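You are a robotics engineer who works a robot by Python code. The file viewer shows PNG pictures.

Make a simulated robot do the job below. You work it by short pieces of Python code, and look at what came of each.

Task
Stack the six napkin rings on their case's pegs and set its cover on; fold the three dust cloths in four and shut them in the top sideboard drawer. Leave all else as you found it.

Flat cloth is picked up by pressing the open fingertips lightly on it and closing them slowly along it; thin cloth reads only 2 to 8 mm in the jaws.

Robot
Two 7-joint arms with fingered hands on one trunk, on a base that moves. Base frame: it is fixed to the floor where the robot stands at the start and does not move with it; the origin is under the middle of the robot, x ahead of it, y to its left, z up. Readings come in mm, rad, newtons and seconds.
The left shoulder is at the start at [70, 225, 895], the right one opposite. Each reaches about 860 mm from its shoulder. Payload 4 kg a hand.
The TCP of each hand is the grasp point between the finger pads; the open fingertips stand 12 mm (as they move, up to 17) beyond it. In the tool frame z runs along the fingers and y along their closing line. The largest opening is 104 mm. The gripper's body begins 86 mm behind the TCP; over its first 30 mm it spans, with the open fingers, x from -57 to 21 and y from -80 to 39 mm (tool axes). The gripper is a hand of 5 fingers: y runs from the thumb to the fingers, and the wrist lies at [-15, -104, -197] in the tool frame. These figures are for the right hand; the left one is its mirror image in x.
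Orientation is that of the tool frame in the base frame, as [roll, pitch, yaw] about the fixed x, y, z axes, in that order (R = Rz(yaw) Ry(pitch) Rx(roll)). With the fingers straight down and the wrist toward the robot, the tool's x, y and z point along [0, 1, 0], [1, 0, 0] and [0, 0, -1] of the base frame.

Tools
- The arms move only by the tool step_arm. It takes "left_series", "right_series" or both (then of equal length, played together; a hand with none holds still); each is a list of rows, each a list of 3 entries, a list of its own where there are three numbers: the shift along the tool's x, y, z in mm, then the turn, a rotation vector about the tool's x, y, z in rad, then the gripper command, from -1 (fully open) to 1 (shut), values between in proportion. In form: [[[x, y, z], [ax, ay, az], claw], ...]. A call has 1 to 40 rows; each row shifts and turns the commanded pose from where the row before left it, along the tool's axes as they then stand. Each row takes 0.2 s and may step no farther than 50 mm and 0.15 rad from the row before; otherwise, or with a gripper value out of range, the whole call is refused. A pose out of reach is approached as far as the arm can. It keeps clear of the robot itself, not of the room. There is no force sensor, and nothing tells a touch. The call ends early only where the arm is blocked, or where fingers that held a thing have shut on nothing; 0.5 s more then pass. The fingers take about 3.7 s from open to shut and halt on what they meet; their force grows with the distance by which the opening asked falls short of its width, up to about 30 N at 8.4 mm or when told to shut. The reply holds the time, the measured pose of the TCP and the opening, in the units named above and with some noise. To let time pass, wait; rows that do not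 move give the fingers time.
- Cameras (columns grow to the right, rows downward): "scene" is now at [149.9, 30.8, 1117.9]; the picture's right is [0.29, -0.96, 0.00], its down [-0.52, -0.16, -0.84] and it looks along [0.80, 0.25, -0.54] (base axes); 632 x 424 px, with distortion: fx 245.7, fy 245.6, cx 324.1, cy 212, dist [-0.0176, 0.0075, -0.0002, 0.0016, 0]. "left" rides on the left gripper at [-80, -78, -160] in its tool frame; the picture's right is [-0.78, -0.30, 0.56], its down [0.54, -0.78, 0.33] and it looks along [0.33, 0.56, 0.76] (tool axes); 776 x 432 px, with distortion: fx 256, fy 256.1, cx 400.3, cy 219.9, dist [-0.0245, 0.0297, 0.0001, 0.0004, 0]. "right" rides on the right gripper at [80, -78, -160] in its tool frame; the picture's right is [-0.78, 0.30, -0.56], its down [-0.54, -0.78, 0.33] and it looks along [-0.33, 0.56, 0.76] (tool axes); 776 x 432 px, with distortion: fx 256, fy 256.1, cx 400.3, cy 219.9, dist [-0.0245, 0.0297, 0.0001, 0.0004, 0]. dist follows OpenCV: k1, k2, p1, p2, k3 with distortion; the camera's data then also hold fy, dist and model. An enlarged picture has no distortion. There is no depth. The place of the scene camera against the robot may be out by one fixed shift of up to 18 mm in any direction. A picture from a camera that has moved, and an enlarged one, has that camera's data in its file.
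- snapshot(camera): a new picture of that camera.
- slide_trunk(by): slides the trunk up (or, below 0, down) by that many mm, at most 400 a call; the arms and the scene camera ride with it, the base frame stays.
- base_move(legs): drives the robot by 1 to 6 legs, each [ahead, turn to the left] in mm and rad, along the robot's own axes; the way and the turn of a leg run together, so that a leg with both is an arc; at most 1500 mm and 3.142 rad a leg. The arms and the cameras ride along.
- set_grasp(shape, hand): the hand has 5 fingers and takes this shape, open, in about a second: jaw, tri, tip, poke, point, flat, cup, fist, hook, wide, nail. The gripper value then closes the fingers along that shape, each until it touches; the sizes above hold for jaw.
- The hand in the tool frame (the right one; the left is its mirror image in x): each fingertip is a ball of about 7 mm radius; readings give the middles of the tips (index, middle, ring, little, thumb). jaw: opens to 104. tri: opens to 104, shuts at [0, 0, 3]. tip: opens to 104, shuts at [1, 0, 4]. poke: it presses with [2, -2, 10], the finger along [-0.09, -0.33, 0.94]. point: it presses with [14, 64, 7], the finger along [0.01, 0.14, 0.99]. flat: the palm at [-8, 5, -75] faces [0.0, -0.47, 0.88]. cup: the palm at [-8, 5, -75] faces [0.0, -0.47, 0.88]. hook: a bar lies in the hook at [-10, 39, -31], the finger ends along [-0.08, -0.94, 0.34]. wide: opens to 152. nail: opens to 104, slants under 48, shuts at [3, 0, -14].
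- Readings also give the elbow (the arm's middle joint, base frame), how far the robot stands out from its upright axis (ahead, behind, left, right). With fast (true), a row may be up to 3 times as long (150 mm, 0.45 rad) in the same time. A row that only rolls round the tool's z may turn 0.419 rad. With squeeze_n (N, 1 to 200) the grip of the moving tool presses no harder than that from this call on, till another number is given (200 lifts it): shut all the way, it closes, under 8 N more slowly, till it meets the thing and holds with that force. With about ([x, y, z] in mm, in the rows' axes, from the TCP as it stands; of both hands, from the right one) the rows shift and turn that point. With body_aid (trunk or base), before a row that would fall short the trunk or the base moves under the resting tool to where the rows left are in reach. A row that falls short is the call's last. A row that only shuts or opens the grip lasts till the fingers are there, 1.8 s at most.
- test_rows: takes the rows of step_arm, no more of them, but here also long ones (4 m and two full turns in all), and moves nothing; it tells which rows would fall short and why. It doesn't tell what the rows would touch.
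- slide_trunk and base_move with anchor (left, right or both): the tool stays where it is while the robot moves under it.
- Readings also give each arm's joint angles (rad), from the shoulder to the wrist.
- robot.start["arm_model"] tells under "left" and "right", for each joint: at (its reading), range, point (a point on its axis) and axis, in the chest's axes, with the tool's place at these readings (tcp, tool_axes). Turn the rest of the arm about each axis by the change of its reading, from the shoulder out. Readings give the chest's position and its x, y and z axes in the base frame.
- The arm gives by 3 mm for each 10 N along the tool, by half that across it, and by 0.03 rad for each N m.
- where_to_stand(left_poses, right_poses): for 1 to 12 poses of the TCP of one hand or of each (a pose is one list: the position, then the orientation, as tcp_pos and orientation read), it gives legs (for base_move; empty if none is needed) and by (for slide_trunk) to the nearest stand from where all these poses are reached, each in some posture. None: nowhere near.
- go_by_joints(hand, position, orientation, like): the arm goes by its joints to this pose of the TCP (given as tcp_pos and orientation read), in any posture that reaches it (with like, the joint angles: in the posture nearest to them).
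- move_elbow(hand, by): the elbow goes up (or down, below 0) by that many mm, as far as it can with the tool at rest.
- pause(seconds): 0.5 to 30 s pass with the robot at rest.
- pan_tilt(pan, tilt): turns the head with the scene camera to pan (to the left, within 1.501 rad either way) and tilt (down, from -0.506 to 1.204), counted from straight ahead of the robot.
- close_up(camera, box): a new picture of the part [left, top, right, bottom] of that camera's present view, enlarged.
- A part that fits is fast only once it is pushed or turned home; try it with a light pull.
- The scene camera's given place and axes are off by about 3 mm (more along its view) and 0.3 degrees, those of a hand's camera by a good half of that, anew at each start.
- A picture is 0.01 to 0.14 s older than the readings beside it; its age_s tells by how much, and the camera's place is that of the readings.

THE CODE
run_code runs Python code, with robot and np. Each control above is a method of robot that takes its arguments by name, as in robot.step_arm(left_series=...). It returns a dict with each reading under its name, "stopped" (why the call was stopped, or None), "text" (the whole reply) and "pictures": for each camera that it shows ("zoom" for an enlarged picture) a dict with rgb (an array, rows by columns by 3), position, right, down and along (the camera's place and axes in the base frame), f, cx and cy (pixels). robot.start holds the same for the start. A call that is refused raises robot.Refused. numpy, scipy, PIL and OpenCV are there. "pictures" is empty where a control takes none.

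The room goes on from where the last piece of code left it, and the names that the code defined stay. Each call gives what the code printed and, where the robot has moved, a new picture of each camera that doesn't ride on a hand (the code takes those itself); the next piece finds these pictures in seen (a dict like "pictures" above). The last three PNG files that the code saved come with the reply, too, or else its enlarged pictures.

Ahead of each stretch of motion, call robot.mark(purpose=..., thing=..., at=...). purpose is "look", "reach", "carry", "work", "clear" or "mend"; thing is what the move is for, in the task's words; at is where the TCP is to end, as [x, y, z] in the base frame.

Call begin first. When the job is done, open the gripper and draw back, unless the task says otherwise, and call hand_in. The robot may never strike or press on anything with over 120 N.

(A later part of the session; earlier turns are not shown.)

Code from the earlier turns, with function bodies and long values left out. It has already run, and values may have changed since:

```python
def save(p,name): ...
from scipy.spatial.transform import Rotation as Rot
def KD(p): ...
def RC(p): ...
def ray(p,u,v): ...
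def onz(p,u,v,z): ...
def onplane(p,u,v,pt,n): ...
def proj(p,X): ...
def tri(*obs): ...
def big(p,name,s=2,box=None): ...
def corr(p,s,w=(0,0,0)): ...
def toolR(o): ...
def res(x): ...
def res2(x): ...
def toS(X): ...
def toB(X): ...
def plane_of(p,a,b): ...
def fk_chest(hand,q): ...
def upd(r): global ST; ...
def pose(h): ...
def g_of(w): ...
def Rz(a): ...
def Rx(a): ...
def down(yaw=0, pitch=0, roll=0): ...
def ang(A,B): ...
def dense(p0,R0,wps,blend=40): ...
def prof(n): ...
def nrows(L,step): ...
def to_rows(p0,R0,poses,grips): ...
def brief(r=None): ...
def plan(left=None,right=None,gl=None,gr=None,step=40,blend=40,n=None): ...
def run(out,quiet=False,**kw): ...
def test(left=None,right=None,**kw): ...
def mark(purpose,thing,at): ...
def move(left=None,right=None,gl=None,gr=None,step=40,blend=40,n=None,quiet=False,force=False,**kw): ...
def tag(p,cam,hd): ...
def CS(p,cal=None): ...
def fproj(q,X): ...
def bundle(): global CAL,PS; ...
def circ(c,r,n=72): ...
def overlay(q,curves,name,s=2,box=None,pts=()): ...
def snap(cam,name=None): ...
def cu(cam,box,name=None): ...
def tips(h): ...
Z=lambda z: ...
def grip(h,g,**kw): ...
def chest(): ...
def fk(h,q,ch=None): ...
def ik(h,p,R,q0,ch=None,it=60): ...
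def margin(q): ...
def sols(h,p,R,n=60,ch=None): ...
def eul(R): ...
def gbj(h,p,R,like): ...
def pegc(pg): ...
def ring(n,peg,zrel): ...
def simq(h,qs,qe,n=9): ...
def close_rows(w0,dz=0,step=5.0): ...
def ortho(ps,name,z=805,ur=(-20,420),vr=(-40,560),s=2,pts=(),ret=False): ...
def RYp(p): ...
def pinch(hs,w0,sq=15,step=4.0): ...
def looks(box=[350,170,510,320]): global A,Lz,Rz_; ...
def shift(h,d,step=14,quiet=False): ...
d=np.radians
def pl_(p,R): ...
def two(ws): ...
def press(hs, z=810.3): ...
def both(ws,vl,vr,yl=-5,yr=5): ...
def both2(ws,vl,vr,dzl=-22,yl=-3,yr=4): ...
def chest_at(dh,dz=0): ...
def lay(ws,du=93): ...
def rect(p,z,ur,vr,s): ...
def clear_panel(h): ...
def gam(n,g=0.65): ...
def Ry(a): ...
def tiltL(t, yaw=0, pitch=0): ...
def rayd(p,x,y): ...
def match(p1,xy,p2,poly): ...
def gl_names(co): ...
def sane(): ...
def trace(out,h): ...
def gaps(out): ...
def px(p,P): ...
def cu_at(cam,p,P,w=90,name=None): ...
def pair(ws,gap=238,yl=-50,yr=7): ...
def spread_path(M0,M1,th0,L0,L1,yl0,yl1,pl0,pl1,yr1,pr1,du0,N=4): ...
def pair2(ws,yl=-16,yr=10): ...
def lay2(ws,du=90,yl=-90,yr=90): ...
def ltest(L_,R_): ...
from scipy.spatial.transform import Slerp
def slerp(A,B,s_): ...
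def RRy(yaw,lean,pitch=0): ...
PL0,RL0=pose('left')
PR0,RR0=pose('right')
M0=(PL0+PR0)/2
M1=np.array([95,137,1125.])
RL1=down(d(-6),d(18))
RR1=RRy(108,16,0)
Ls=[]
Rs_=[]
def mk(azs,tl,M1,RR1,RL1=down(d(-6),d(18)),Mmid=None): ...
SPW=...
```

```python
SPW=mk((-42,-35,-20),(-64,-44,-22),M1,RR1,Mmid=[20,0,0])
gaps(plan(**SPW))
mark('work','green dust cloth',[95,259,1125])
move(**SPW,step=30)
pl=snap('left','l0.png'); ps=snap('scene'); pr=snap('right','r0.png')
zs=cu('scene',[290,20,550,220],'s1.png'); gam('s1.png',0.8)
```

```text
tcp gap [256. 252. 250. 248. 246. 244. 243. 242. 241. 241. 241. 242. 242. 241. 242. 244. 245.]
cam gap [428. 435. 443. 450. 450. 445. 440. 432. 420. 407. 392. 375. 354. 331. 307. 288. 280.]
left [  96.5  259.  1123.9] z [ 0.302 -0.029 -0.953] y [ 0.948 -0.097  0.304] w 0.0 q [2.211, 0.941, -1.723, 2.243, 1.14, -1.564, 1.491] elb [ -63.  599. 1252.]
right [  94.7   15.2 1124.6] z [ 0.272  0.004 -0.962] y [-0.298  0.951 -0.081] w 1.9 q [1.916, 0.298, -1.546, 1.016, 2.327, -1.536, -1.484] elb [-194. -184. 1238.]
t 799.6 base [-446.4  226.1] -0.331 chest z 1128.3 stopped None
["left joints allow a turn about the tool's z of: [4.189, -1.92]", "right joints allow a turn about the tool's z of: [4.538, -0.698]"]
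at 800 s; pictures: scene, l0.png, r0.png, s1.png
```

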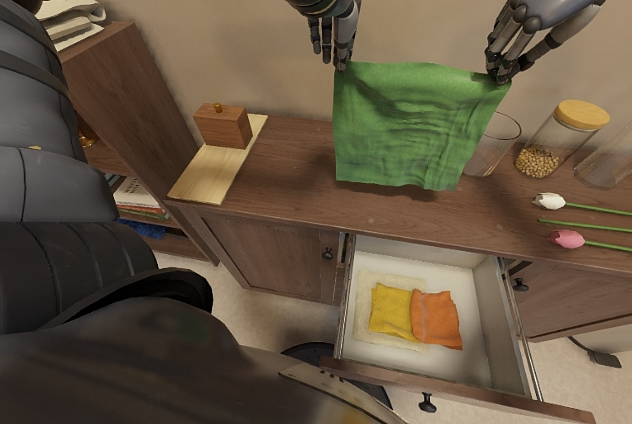

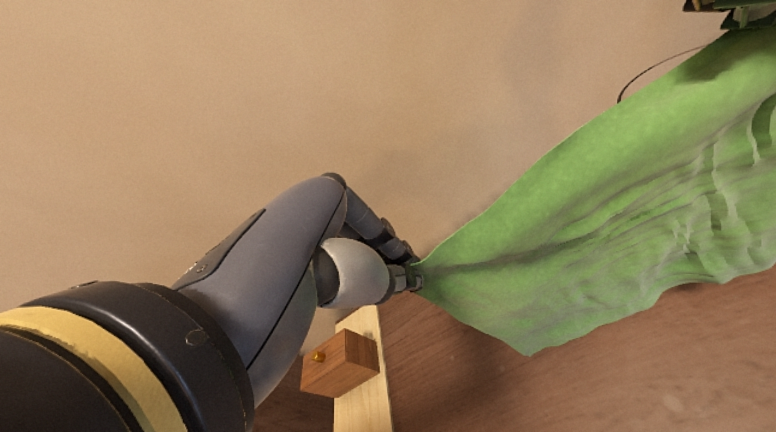

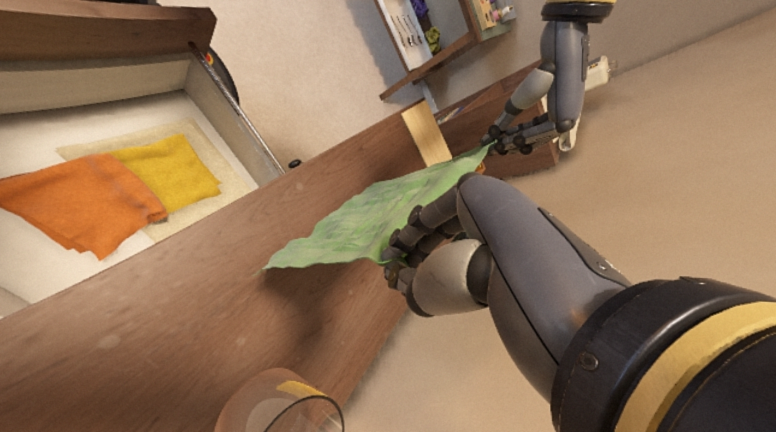

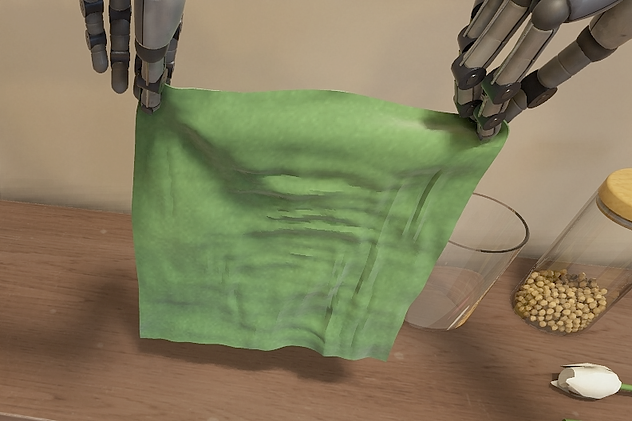

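```python
print('lower left',tri((CS(zs),140,337),(CS(pl),529,357)))
print('lower right',tri((CS(zs),387,361),(CS(pr),262,271)))
def pair3(ws,gap=245):
    # u, v_left, z, left pitch, right yaw, right lean
    return dict(left=[([u,v,z],down(d(-6),d(p))) for u,v,z,p,y,l in ws],right=[([u,v-gap,z],RRy(y,l)) for u,v,z,p,y,l in ws])
for top in [(240,262,1088,20,95,32),(225,262,1088,20,98,30),(210,262,1088,20,100,28)]:
    W=pair3([top,(top[0]-25,260,1062,18,top[4],top[5]-4),(150,255,1015,11,100,18),(60,252,985,-2,105,2),(2,252,932,-10,108,-10)])
    o_=plan(**W); print(top,robot.test_rows(**o_)['text'][:170].replace('\n',' '))
```

```text
lower left (array([103.205, 261.23 , 845.022]), [1.0, 1.0])
lower right (array([ 83.496,  -3.17 , 883.473]), [4.5, 4.5])
(240, 262, 1088, 20, 95, 32) every row is in reach left fingertips at the last pose, as now bent (base frame): [[456.0, 398.0, 927.0], [445.0, 409.0, 927.0], [437.0, 423.0, 931.0], [433.0, 439.0, 943
(225, 262, 1088, 20, 98, 30) every row is in reach left fingertips at the last pose, as now bent (base frame): [[456.0, 398.0, 927.0], [446.0, 409.0, 927.0], [437.0, 423.0, 931.0], [433.0, 439.0, 943
(210, 262, 1088, 20, 100, 28) every row is in reach left fingertips at the last pose, as now bent (base frame): [[456.0, 398.0, 927.0], [446.0, 409.0, 927.0], [437.0, 423.0, 931.0], [434.0, 438.0, 943
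at 800 s; pictures: scene
```

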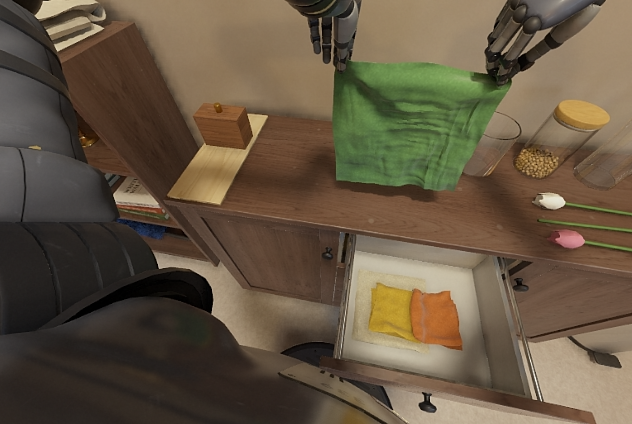

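```python
W=pair3([(236,262,1100,20,96,32),(222,261,1066,19,96,29),(160,259,1012,11,98,19),(55,258,990,-3,102,2),(-8,258,934,-10,105,-10)])
test(**W); gaps(plan(**W,step=30))
mark('work','green dust cloth',[-8,258,934])
move(**W,step=30,blend=20)
pl=snap('left','l0.png'); ps=snap('scene'); pr=snap('right','r0.png')
ortho([ps,pl],'o.png',z=803,ur=(-20,260),vr=(-40,320),s=2)
```

```text
13 every row is in reach
left fingertips at the last pose, as now bent (base frame): [[444.0, 398.0, 929.0], [434.0, 408.0, 929.0], [426.0, 423.0, 933.0], [422.0, 438.0, 945.0], [432.0, 396.0, 930.0]]
right fingertips at the last pose, as now bent (base frame): [[572.0, 197.0, 932.0], [583.0, 209.0, 929.0], [598.0, 220.0, 930.0], [607.0, 234.0, 939.0], [584.0, 196.0, 934.0]]
tcp gap [244. 244. 244. 245. 245. 245. 245. 245. 245. 245. 245. 245. 245. 245. 245. 245. 245.]
cam gap [277. 275. 273. 270. 268. 266. 265. 265. 265. 265. 266. 266. 266. 266. 267. 268. 268.]
left [ -9.4 258.2 933.7] z [-0.175  0.017 -0.984] y [ 0.979 -0.107 -0.176] w 0.0 q [1.911, 0.922, -1.868, 2.41, 1.222, -1.468, 1.737] elb [ -32.  585. 1195.]
right [ -8.1  11.9 934.6] z [-0.173 -0.005 -0.985] y [-0.253  0.967  0.04 ] w 1.9 q [1.648, 0.452, -1.714, 1.349, 2.37, -1.442, -1.299] elb [-206. -230. 1149.]
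t 804.2 base [-446.4  226.1] -0.331 chest z 1128.5 stopped None
["left joints allow a turn about the tool's z of: [4.363, -1.92]", "right joints allow a turn about the tool's z of: [4.363, -1.745]"]
at 804 s; pictures: scene, l0.png, r0.png, o.png
```

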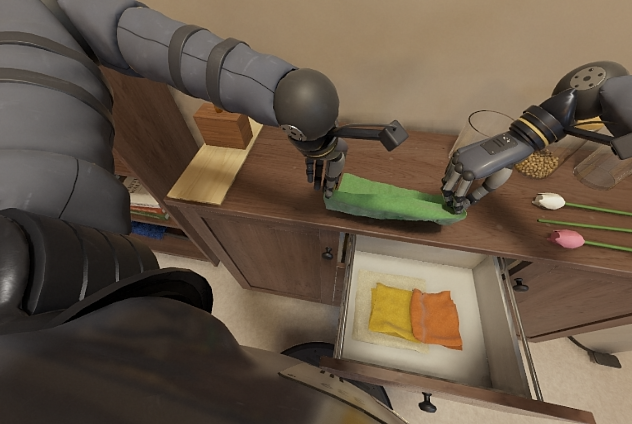

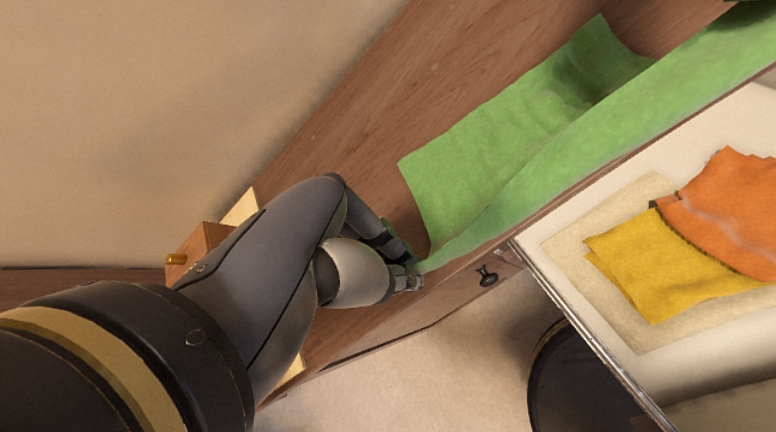

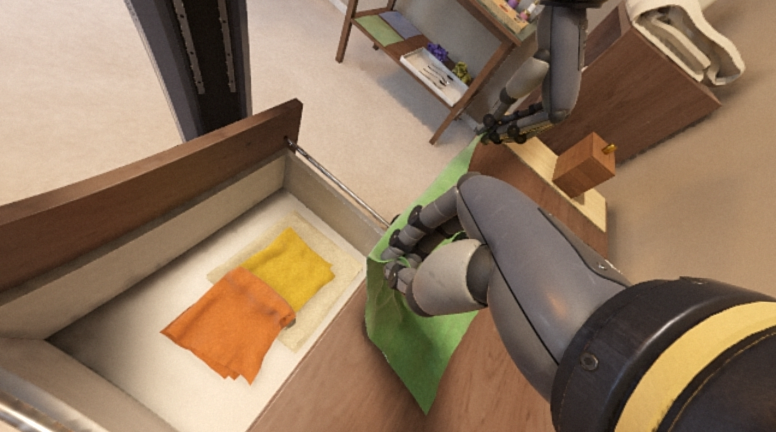

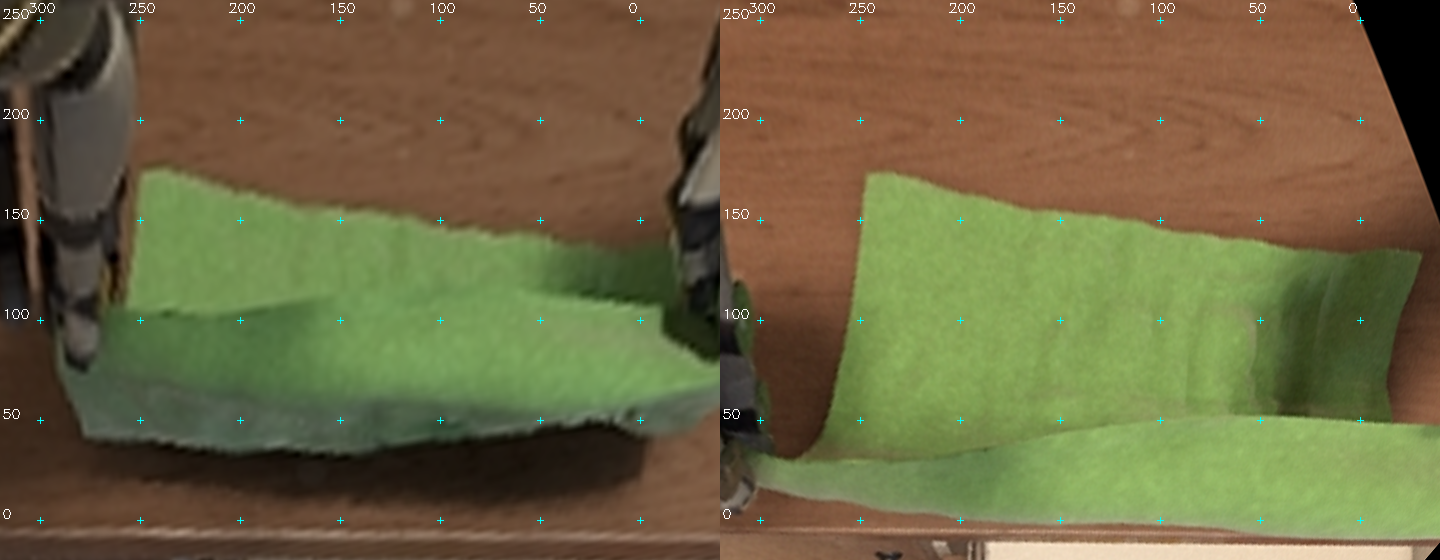

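```python
print('LR',tri((CS(pl),600,14),(CS(pr),427,415)))
print('LL',tri((CS(pl),398,163),(CS(ps),342,174)))
for p_,xy in [(pr,(427,415)),(pl,(600,14)),(pl,(398,163))]:
    o_,dd=ray(CS(p_),*xy); print((o_+dd*(803-o_[2])/dd[2]).round())
WL=[([40,252,932],down(d(-8),d(-4))),([105,244,902],down(d(-10),d(2))),([146,238,858],down(d(-12),d(2))),([161,236,828],down(d(-12),d(0)))]
WR=[([14,3,930],RRy(104,-5)),([70,-7,900],RRy(102,2)),([110,-13,858],RRy(100,6)),([126,-14,828],RRy(100,6))]
test(left=WL,right=WR); gaps(plan(WL,WR,step=25))
```

```text
LR (array([128.946, -26.46 , 808.334]), [1.0, 1.0])
LL (array([204.605, 253.841, 763.222]), [2.2, 2.2])
[133. -25. 803.]
[131. -30. 803.]
[172. 244. 803.]
7 every row is in reach
left fingertips at the last pose, as now bent (base frame): [[597.0, 478.0, 823.0], [588.0, 489.0, 823.0], [580.0, 504.0, 828.0], [576.0, 519.0, 841.0], [584.0, 478.0, 823.0]]
right fingertips at the last pose, as now bent (base frame): [[698.0, 255.0, 824.0], [710.0, 267.0, 825.0], [724.0, 276.0, 831.0], [732.0, 287.0, 844.0], [709.0, 253.0, 828.0]]
tcp gap [247. 250. 252. 252. 253. 254. 254. 254. 253. 253. 252.]
cam gap [271. 274. 276. 278. 279. 280. 281. 281. 281. 280. 280.]
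at 804 s; pictures: scene
```

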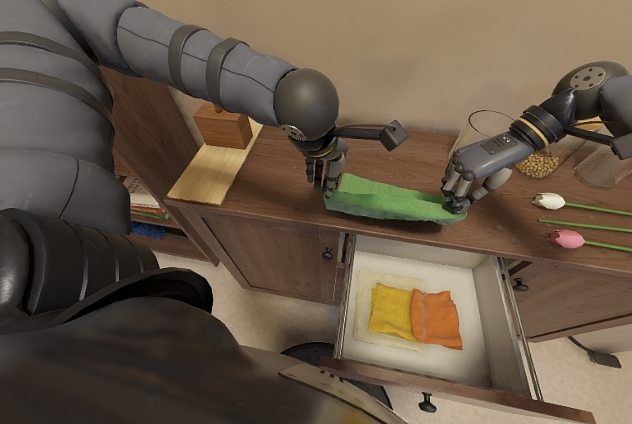

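```python
WL=[([40,251,932],down(d(-8),d(-4))),([104,242,902],down(d(-10),d(2))),([145,236,858],down(d(-12),d(2))),([160,234,828],down(d(-12),d(0)))]
WR=[([12,4,930],RRy(104,-5)),([66,-6,900],RRy(102,2)),([107,-11,858],RRy(100,6)),([122,-13,828],RRy(100,6))]
mark('work','green dust cloth',[160,234,820])
move(left=WL,right=WR,step=25,blend=25)
pl=snap('left','l0.png'); ps=snap('scene'); pr=snap('right','r0.png')
ortho([ps,pl,pr],'o.png',z=805,ur=(-30,220),vr=(-70,300),s=1.7)
```

```text
left [160.6 234.5 829. ] z [ 0.004  0.001 -1.   ] y [ 0.978 -0.207  0.004] w 0.0 q [1.682, 0.815, -2.025, 1.897, 0.815, -1.049, 1.517] elb [  -6.  551. 1141.]
right [122.1 -12.1 827.8] z [ 0.102  0.004 -0.995] y [-0.173  0.985 -0.014] w 1.9 q [1.452, 0.23, -1.684, 0.808, 2.234, -1.299, -1.679] elb [-165. -170. 1083.]
t 806.9 base [-446.4  226.1] -0.331 chest z 1123.3 stopped None
["left joints allow a turn about the tool's z of: [0.698, -2.094]", "right joints allow a turn about the tool's z of: [1.047, -0.349]"]
at 807 s; pictures: scene, l0.png, r0.png, o.png
```

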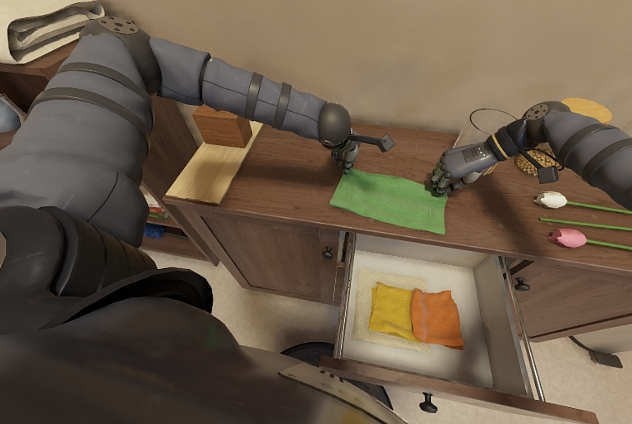

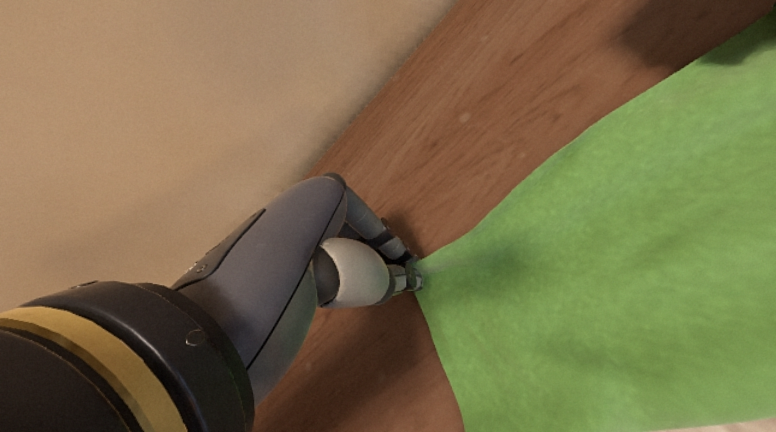

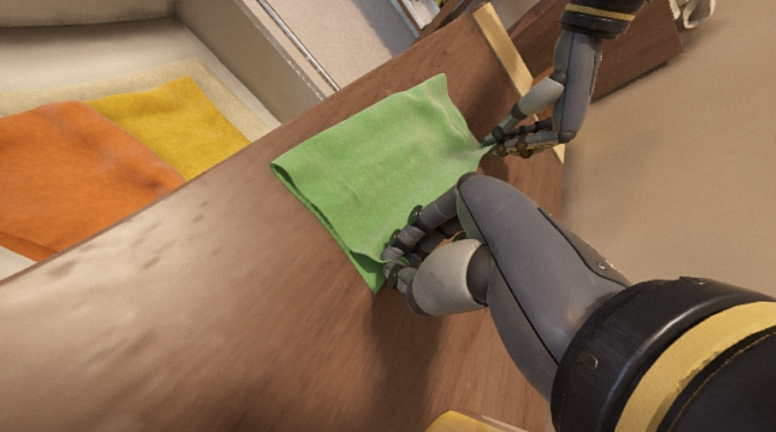

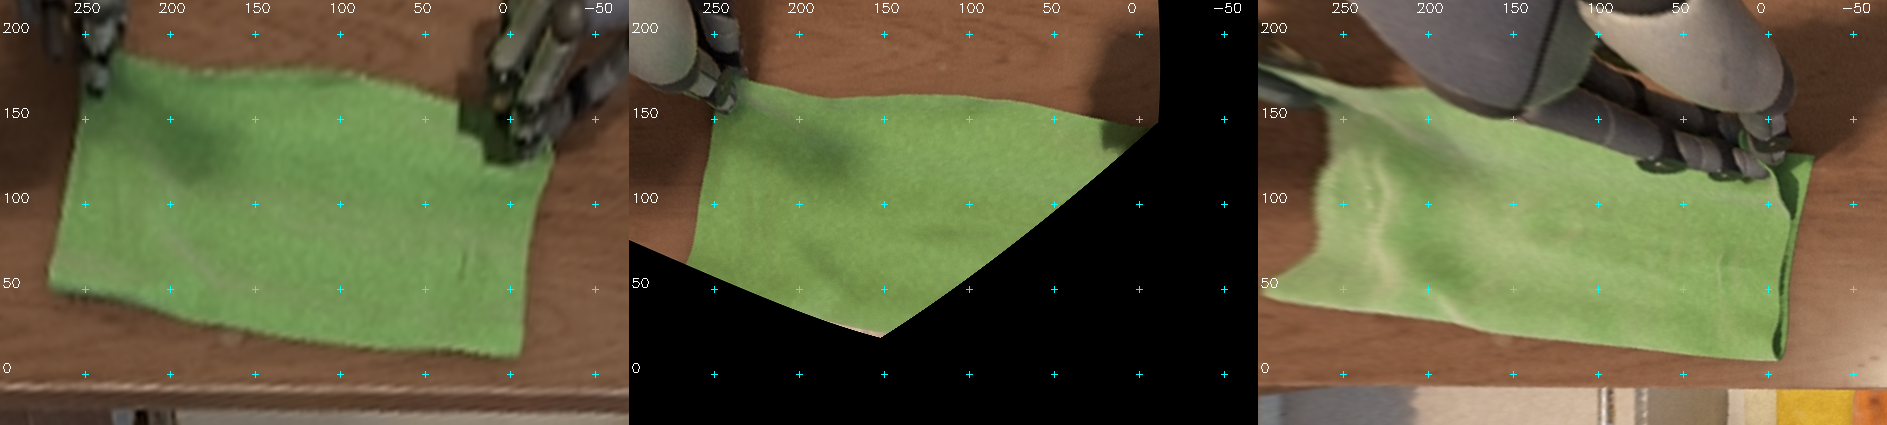

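```python
move(left=[([159,234,820],down(d(-12),d(-3)))],right=[([119,-12,820],RRy(100,6))],step=10,quiet=True)
mark('clear','green dust cloth',[150,250,880])
move(left=[([160,235,820],down(d(-12),d(-3)))],right=[([119,-13,820],RRy(100,6))],gl=g_of(20),gr=g_of(20),n=4,quiet=True)
move(left=[([168,243,842],down(d(-12),d(-3))),([130,245,885],down(d(-45),0))],right=[([121,-24,842],RRy(100,6)),([128,-20,890],RRy(92,5))],step=22)
pl=snap('left','l0.png'); ps=snap('scene'); pr=snap('right','r0.png')
ortho([ps,pl,pr],'o.png',z=805,ur=(-30,220),vr=(-70,300),s=1.7)
```

```text
left [130.4 244.9 885.1] z [-0.001  0.001 -1.   ] y [ 0.706 -0.708 -0.002] w 22.0 q [1.822, 1.005, -2.04, 1.974, 1.173, -0.742, 0.716] elb [ -42.  607. 1170.]
right [128.9 -20.  890. ] z [ 0.086  0.003 -0.996] y [-0.043  0.999 -0.   ] w 21.3 q [1.524, 0.283, -1.632, 0.876, 2.218, -1.3, -1.496] elb [-173. -185. 1115.]
t 812.3 base [-446.4  226.1] -0.331 chest z 1130.9 stopped None
["left joints allow a turn about the tool's z of: [3.316, -2.443]", "right joints allow a turn about the tool's z of: [1.047, -0.524]"]
at 812 s; pictures: scene, l0.png, r0.png, o.png
```

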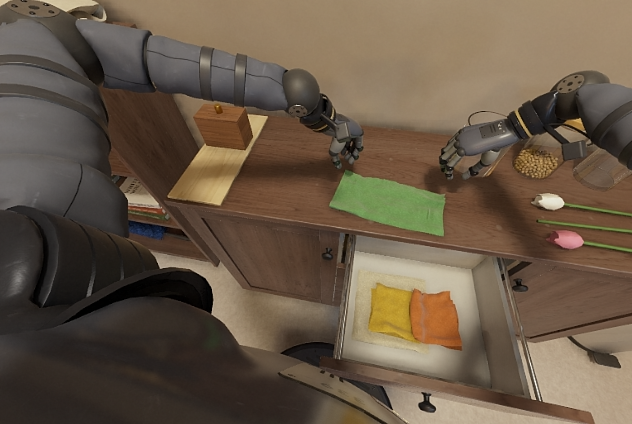

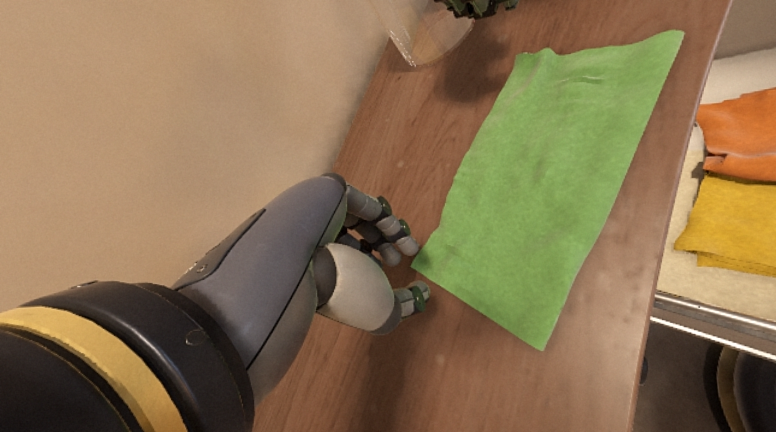

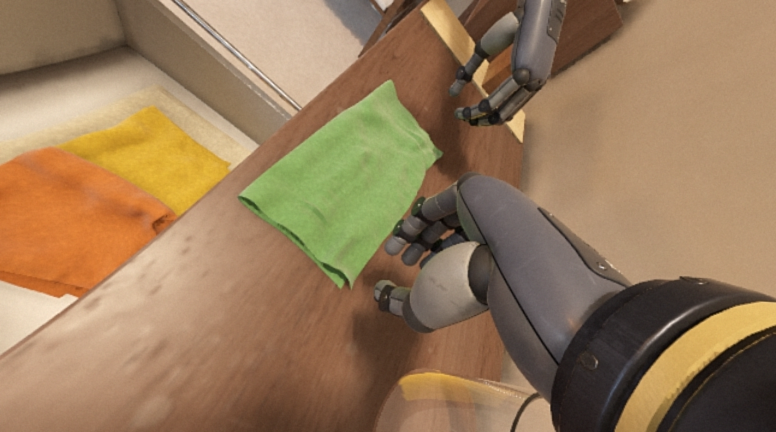

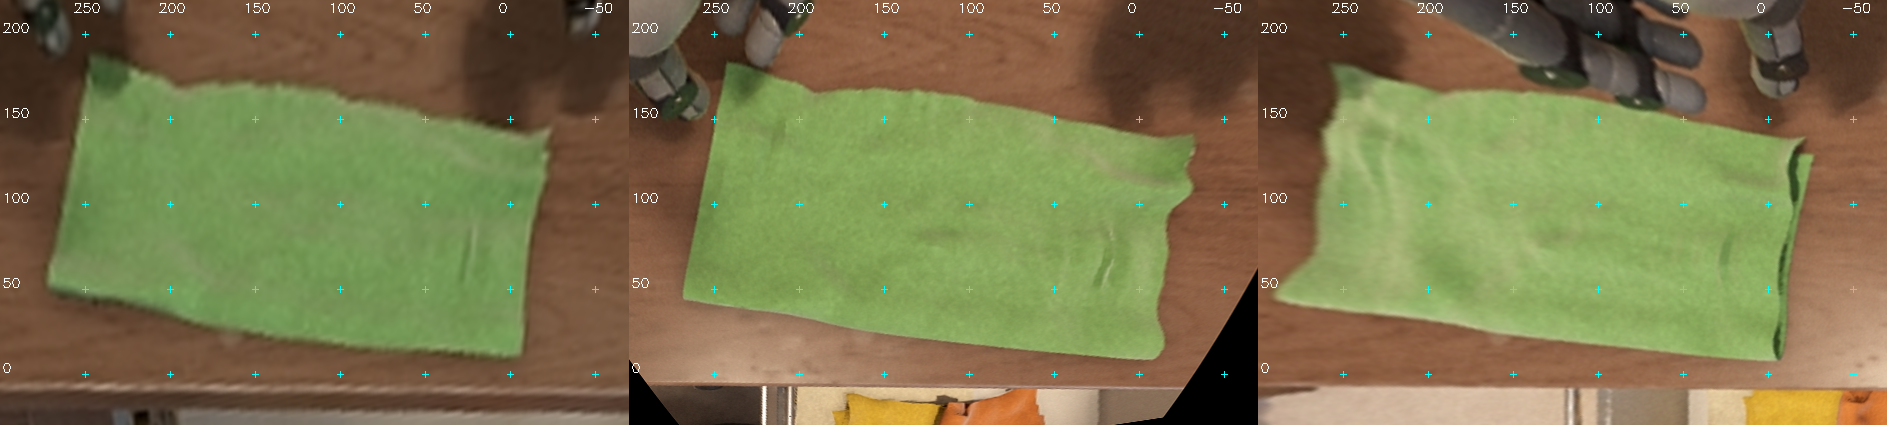

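```python
RLg=down(d(-98),0); RRg=down(d(82),0)
PLg=np.array([37,135.]); PRg=np.array([131,121.3])
L0=[([48,215,878],RLg),([*PLg,836],RLg)]; R0=[([126,40,885],RRg),([*PRg,836],RRg)]
LY=lay([(-75,146,962,-14),(-152,148,938,-24),(-172,148,850,-28),(-172,148,740,-30),(-172,148,700,-30),(-172,113,688,-30),(-172,66,650,-27),(-172,30,622,-20)],du=94)
print(ltest(L0+[([*PLg,811],RLg),([*PLg,965],RLg)]+LY['left'],R0+[([*PRg,811],RRg),([*PRg,965],RRg)]+LY['right']))
mark('reach','middle of the green dust cloth',[37,135,812])
move(left=L0,right=R0,gl=g_of(76),gr=g_of(76),step=30)
TL=tips('left'); TR=tips('right'); print(TL.round(),TR.round())
pr=snap('right','r0.png'); pl=snap('left','l0.png'); ps=snap('scene')
ortho([ps,pr,pl],'o.png',z=806,ur=(-30,220),vr=(-50,300),s=1.7,pts=list(TL)+list(TR))
```

```text
every row is in reach
left [ 36.4 135.1 835.5] z [-0.002  0.001 -1.   ] y [-0.143 -0.99  -0.   ] w 74.9 q [1.655, 0.716, -1.983, 1.82, 1.848, -0.606, -0.482] elb [   6.  520. 1143.]
right [131.2 121.  835.6] z [ 0.001  0.004 -1.   ] y [0.141 0.99  0.004] w 76.8 q [1.471, 0.061, -1.737, 0.908, 2.189, -1.025, -1.133] elb [-143. -119. 1093.]
t 815.8 base [-446.4  226.1] -0.331 chest z 1129.0 stopped None
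["left joints allow a turn about the tool's z of: [1.396, -0.175]", "right joints allow a turn about the tool's z of: [0.698, -0.349]"]
[[ 24.  91. 831.]
 [ 41.  89. 832.]
 [ 57.  87. 835.]
 [ 72.  84. 850.]
 [ 42. 181. 831.]] [[132. 166. 832.]
 [149. 163. 832.]
 [165. 163. 835.]
 [180. 161. 849.]
 [124.  76. 833.]]
at 816 s; pictures: scene, r0.png, l0.png, o.png
```

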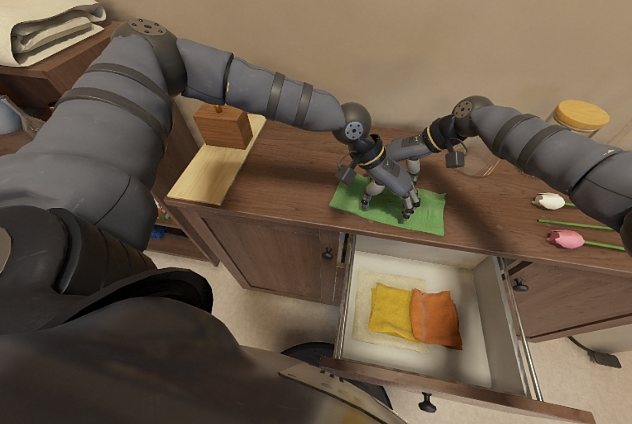

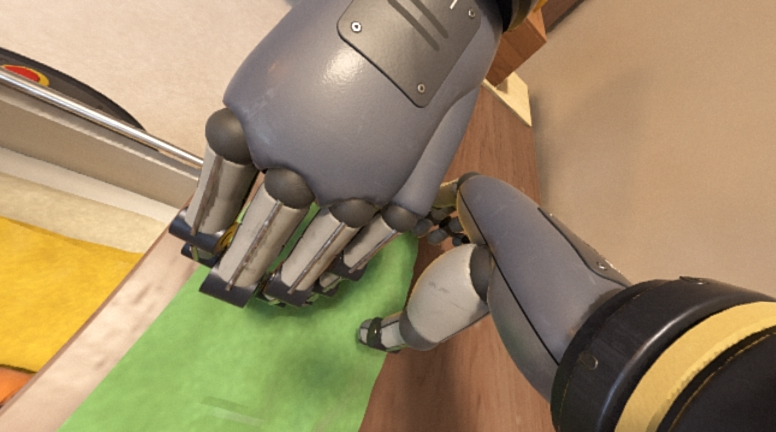

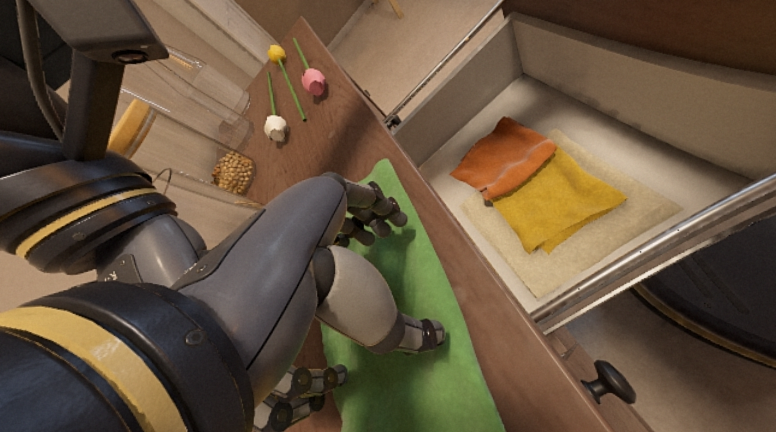

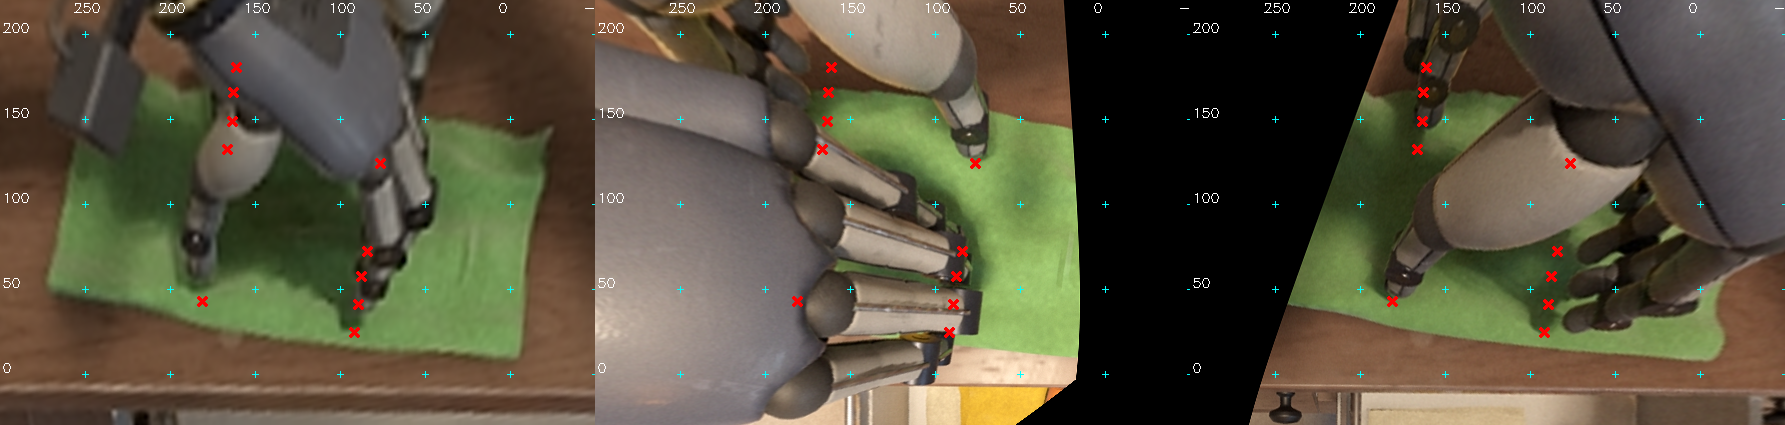

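```python
move(left=[([38,134,811.3],RLg)],right=[([131.5,120.5,811.3],RRg)],step=12,quiet=True)
pinch(['left','right'],76,16)
mark('work','green dust cloth',[30,138,968])
move(left=[([38,135,885],RLg),([28,138,968],RLg)],right=[([131.5,122,885],RRg),([122,130,968],down(d(86),0))],step=25)
pr=snap('right','r0.png'); pl=snap('left','l0.png'); ps=snap('scene')
zs=cu_at('scene',ps,[70,135,900],150,'s1.png'); gam('s1.png',0.7)
```

```text
left [ 38.6 134.5 813.2] w 13.3 [[-5.9, 11.5, 3.5], [11.2, 13.2, 2.9], [26.9, 10.1, 0.3], [42.1, 12.3, -11.9], [-1.4, -4.4, -0.3]]
right [131.9 121.1 813.9] w 12.5 [[5.9, 11.8, 3.8], [-11.0, 12.9, 2.8], [-27.6, 9.1, -0.6], [-42.7, 10.2, -12.2], [0.2, -5.0, -0.5]]
left [ 28.7 137.8 966.7] z [-0.    -0.001 -1.   ] y [-0.143 -0.99   0.001] w 8.7 q [1.883, 0.77, -1.857, 1.895, 2.009, -0.831, -0.412] elb [ -10.  540. 1201.]
right [122.  129.4 965.6] z [ 0.002 -0.006 -1.   ] y [ 0.072  0.997 -0.006] w 10.3 q [1.677, 0.075, -1.658, 0.974, 2.244, -1.203, -1.042] elb [-144. -124. 1163.]
t 825.9 base [-446.4  226.1] -0.331 chest z 1129.4 stopped None
["left joints allow a turn about the tool's z of: [1.222, -3.142]", "right joints allow a turn about the tool's z of: [1.571, -0.524]"]
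at 828 s; pictures: scene, r0.png, l0.png, s1.png
```

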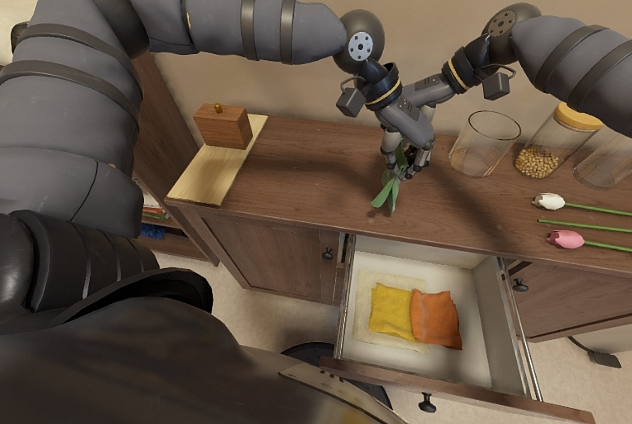

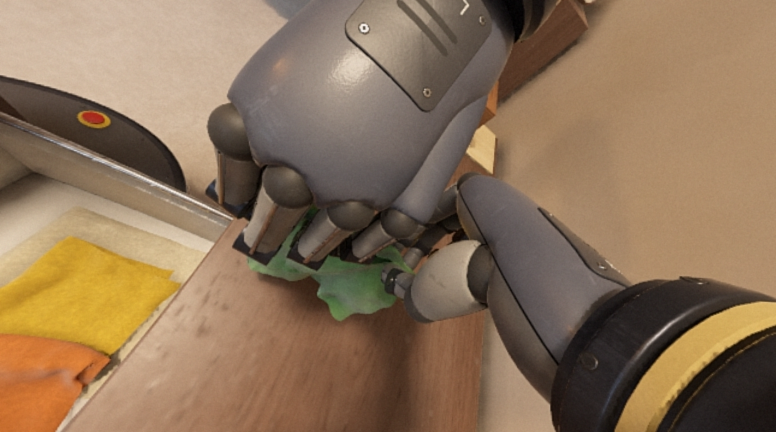

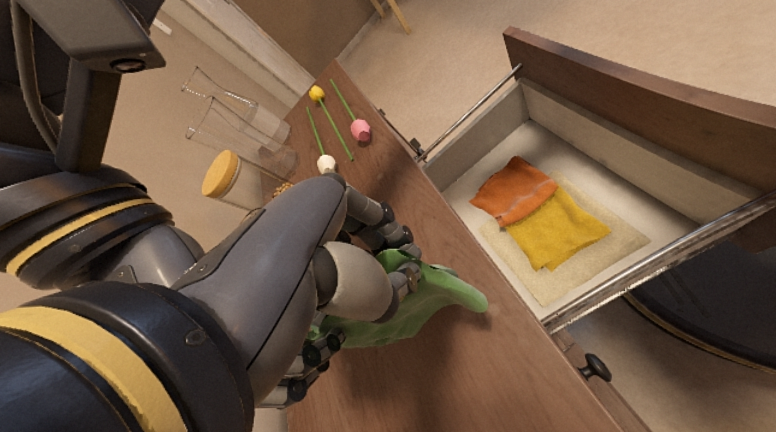

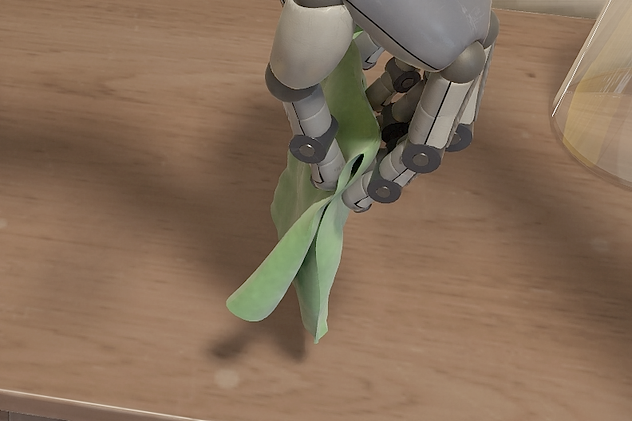

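```python
LY=lay([(-75,132,964,-10),(-152,126,938,-20),(-172,124,850,-25),(-172,128,775,-28),(-172,143,735,-30)],du=94)
test(**LY)
mark('carry','green dust cloth',[-172,30,622])
move(**LY,step=30,blend=30)
print(clear_panel('left'),clear_panel('right'))
pr=snap('right','r0.png'); pl=snap('left','l0.png'); ps=snap('scene')
zs=cu_at('scene',ps,[-120,120,640],150,'s1.png'); gam('s1.png',0.7)
```

```text
12 every row is in reach
left fingertips at the last pose, as now bent (base frame): [[369.0, 199.0, 726.0], [385.0, 208.0, 727.0], [398.0, 217.0, 730.0], [415.0, 216.0, 740.0], [370.0, 211.0, 736.0]]
right fingertips at the last pose, as now bent (base frame): [[438.0, 267.0, 738.0], [452.0, 278.0, 739.0], [468.0, 282.0, 739.0], [484.0, 288.0, 750.0], [451.0, 258.0, 733.0]]
left [-173.   143.9  734.7] z [ 0.068  0.495 -0.866] y [-0.124 -0.857 -0.5  ] w 8.7 q [1.443, 0.216, -2.065, 2.072, 1.115, -1.086, 0.611] elb [  15.  360. 1081.]
right [-78.6 141.1 735.8] z [-0.001  0.497 -0.868] y [-0.006  0.868  0.497] w 10.3 q [0.948, 0.564, -1.576, 1.578, 2.334, -0.75, -1.611] elb [-283. -239.  962.]
t 831.2 base [-446.4  226.1] -0.331 chest z 1131.1 stopped None
["left joints allow a turn about the tool's z of: [1.396, -1.92]", "right joints allow a turn about the tool's z of: [1.396, -2.269]"]
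(np.float64(219.5), array([-159.,  134.,  957.]), array([  15.,  359., 1080.])) (np.float64(169.0), array([-63., -48., 855.]), array([-283., -239.,  962.]))
at 832 s; pictures: scene, r0.png, l0.png, s1.png
```

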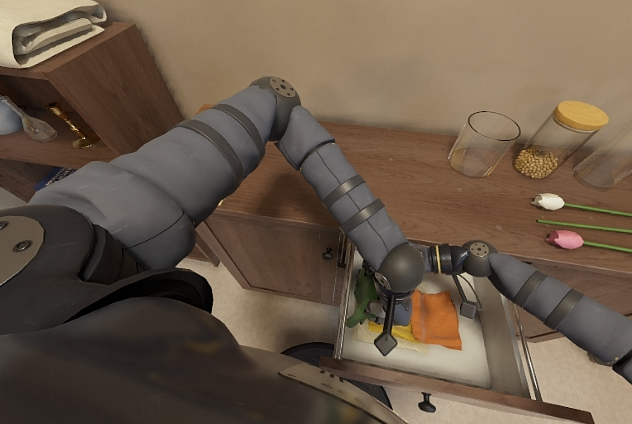

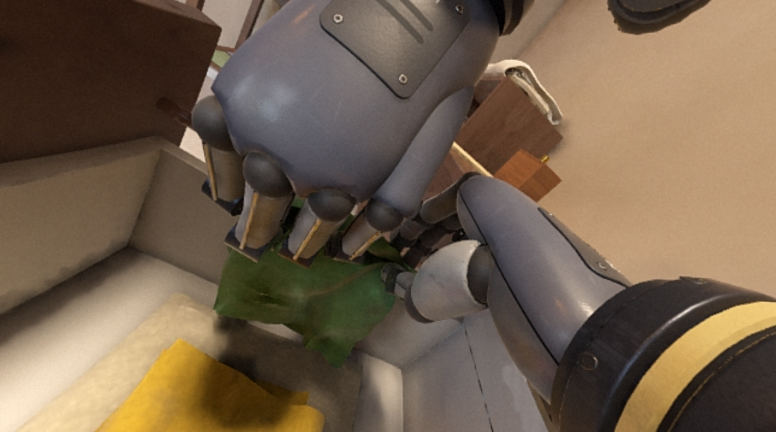

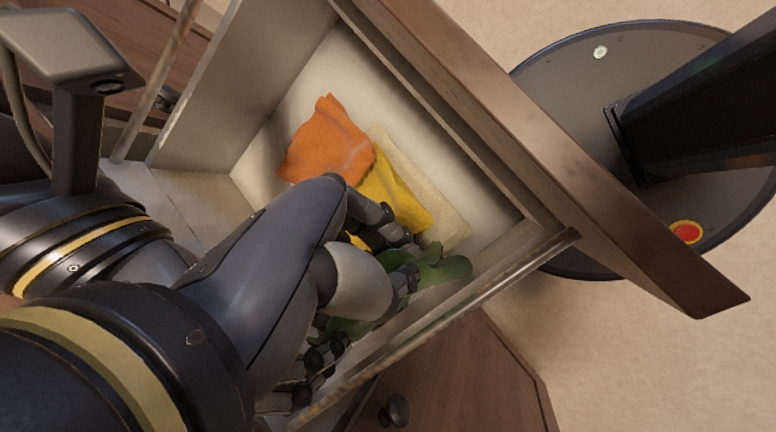

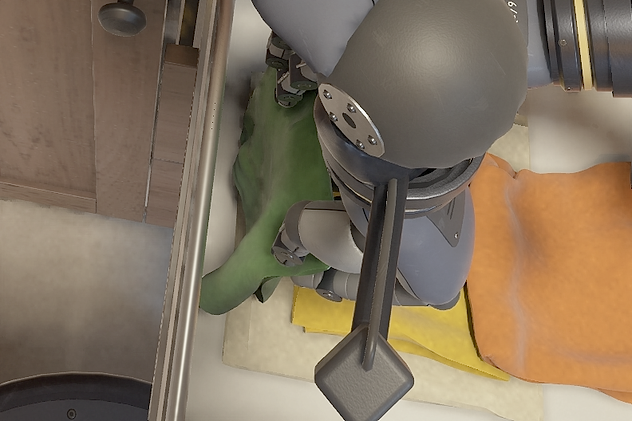

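```python
print('near',tri((CS(zs),263,302),(CS(pr),216,313)))
q=CS(pr)
for xy in [(341,367),(300,335),(270,322)]:
    o_,dd=ray(q,*xy); print(xy,[(o_+dd*(vv-o_[1])/dd[1]).round() for vv in (130,150,165)])
LY=lay([(-172,146,714,-30),(-172,143,700,-30),(-172,112,688,-30),(-172,88,668,-29)],du=94)
move(**LY,step=16,blend=15)
pr=snap('right','r0.png'); ps=snap('scene')
zs=cu_at('scene',ps,[-120,110,620],150,'s1.png'); gam('s1.png',0.7)
zr5=cu('right',[170,220,450,400],'r1.png'); gam('r1.png',0.6)
```

```text
near (array([-169.343,  144.864,  601.375]), [1.7, 1.7])
(341, 367) [array([-53., 130., 622.]), array([-38., 150., 591.]), array([-26., 165., 567.])]
(300, 335) [array([-104.,  130.,  640.]), array([-96., 150., 612.]), array([-90., 165., 590.])]
(270, 322) [array([-130.,  130.,  640.]), array([-126.,  150.,  612.]), array([-123.,  165.,  590.])]
left [-171.6   87.6  667.9] z [ 0.069  0.485 -0.872] y [-0.123 -0.863 -0.49 ] w 8.7 q [1.251, 0.087, -2.04, 1.772, 1.056, -1.059, 0.501] elb [ -10.  323. 1017.]
right [-79.   86.  667.7] z [-0.003  0.494 -0.869] y [0.006 0.869 0.494] w 10.3 q [0.827, 0.569, -1.515, 1.344, 2.395, -0.909, -1.841] elb [-304. -234.  935.]
t 833.8 base [-446.4  226.1] -0.331 chest z 1129.8 stopped None
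["left joints allow a turn about the tool's z of: [1.396, -1.571]", "right joints allow a turn about the tool's z of: [1.571, -1.92]"]
at 834 s; pictures: scene, r0.png, s1.png, r1.png
```

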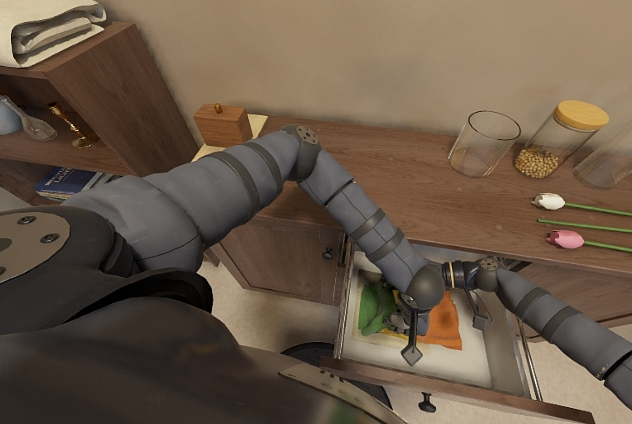

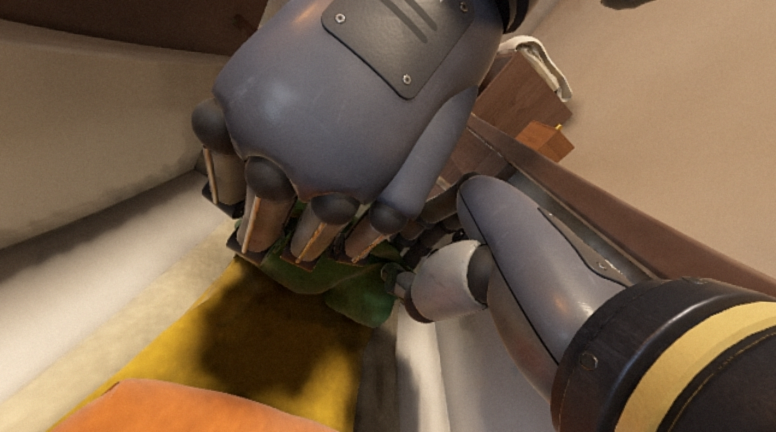

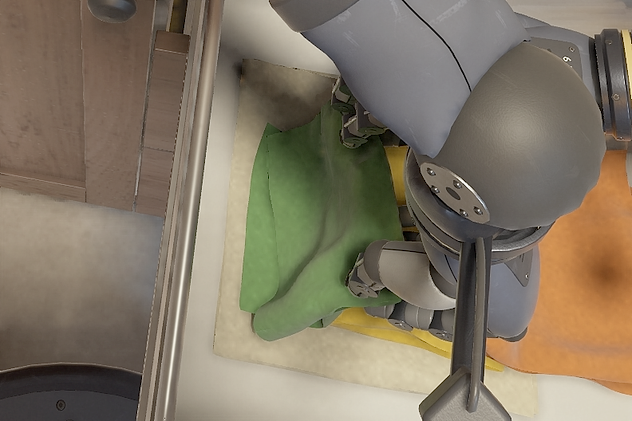

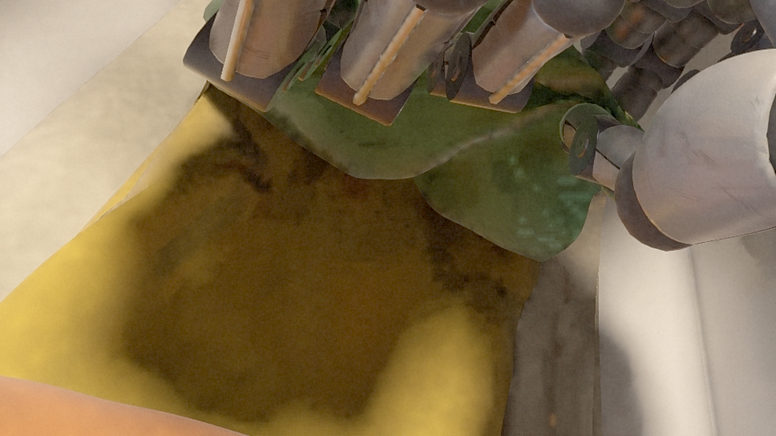

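```python
LY=lay([(-172,64,648,-27),(-172,44,630,-23),(-172,32,619,-20)],du=94)
move(**LY,step=14,blend=15)
print(clear_panel('right'))
pr=snap('right','r0.png'); ps=snap('scene')
zs=cu_at('scene',ps,[-120,80,610],150,'s1.png'); gam('s1.png',0.7)
```

```text
left [-171.7   31.6  619.4] z [ 0.046  0.334 -0.942] y [-0.13  -0.933 -0.337] w 8.7 q [1.121, 0.033, -2.033, 1.567, 0.929, -0.864, 0.452] elb [-32. 311. 978.]
right [-77.8  29.9 619.6] z [ 0.004  0.343 -0.94 ] y [-0.005  0.94   0.343] w 10.3 q [0.852, 0.576, -1.576, 1.232, 2.311, -0.918, -1.873] elb [-302. -236.  941.]
t 835.6 base [-446.4  226.1] -0.331 chest z 1130.1 stopped None
["left joints allow a turn about the tool's z of: [1.222, -1.571]", "right joints allow a turn about the tool's z of: [1.571, -1.92]"]
(np.float64(122.6), array([ -63., -135.,  770.]), array([-302., -236.,  941.]))
at 836 s; pictures: scene, r0.png, s1.png
```

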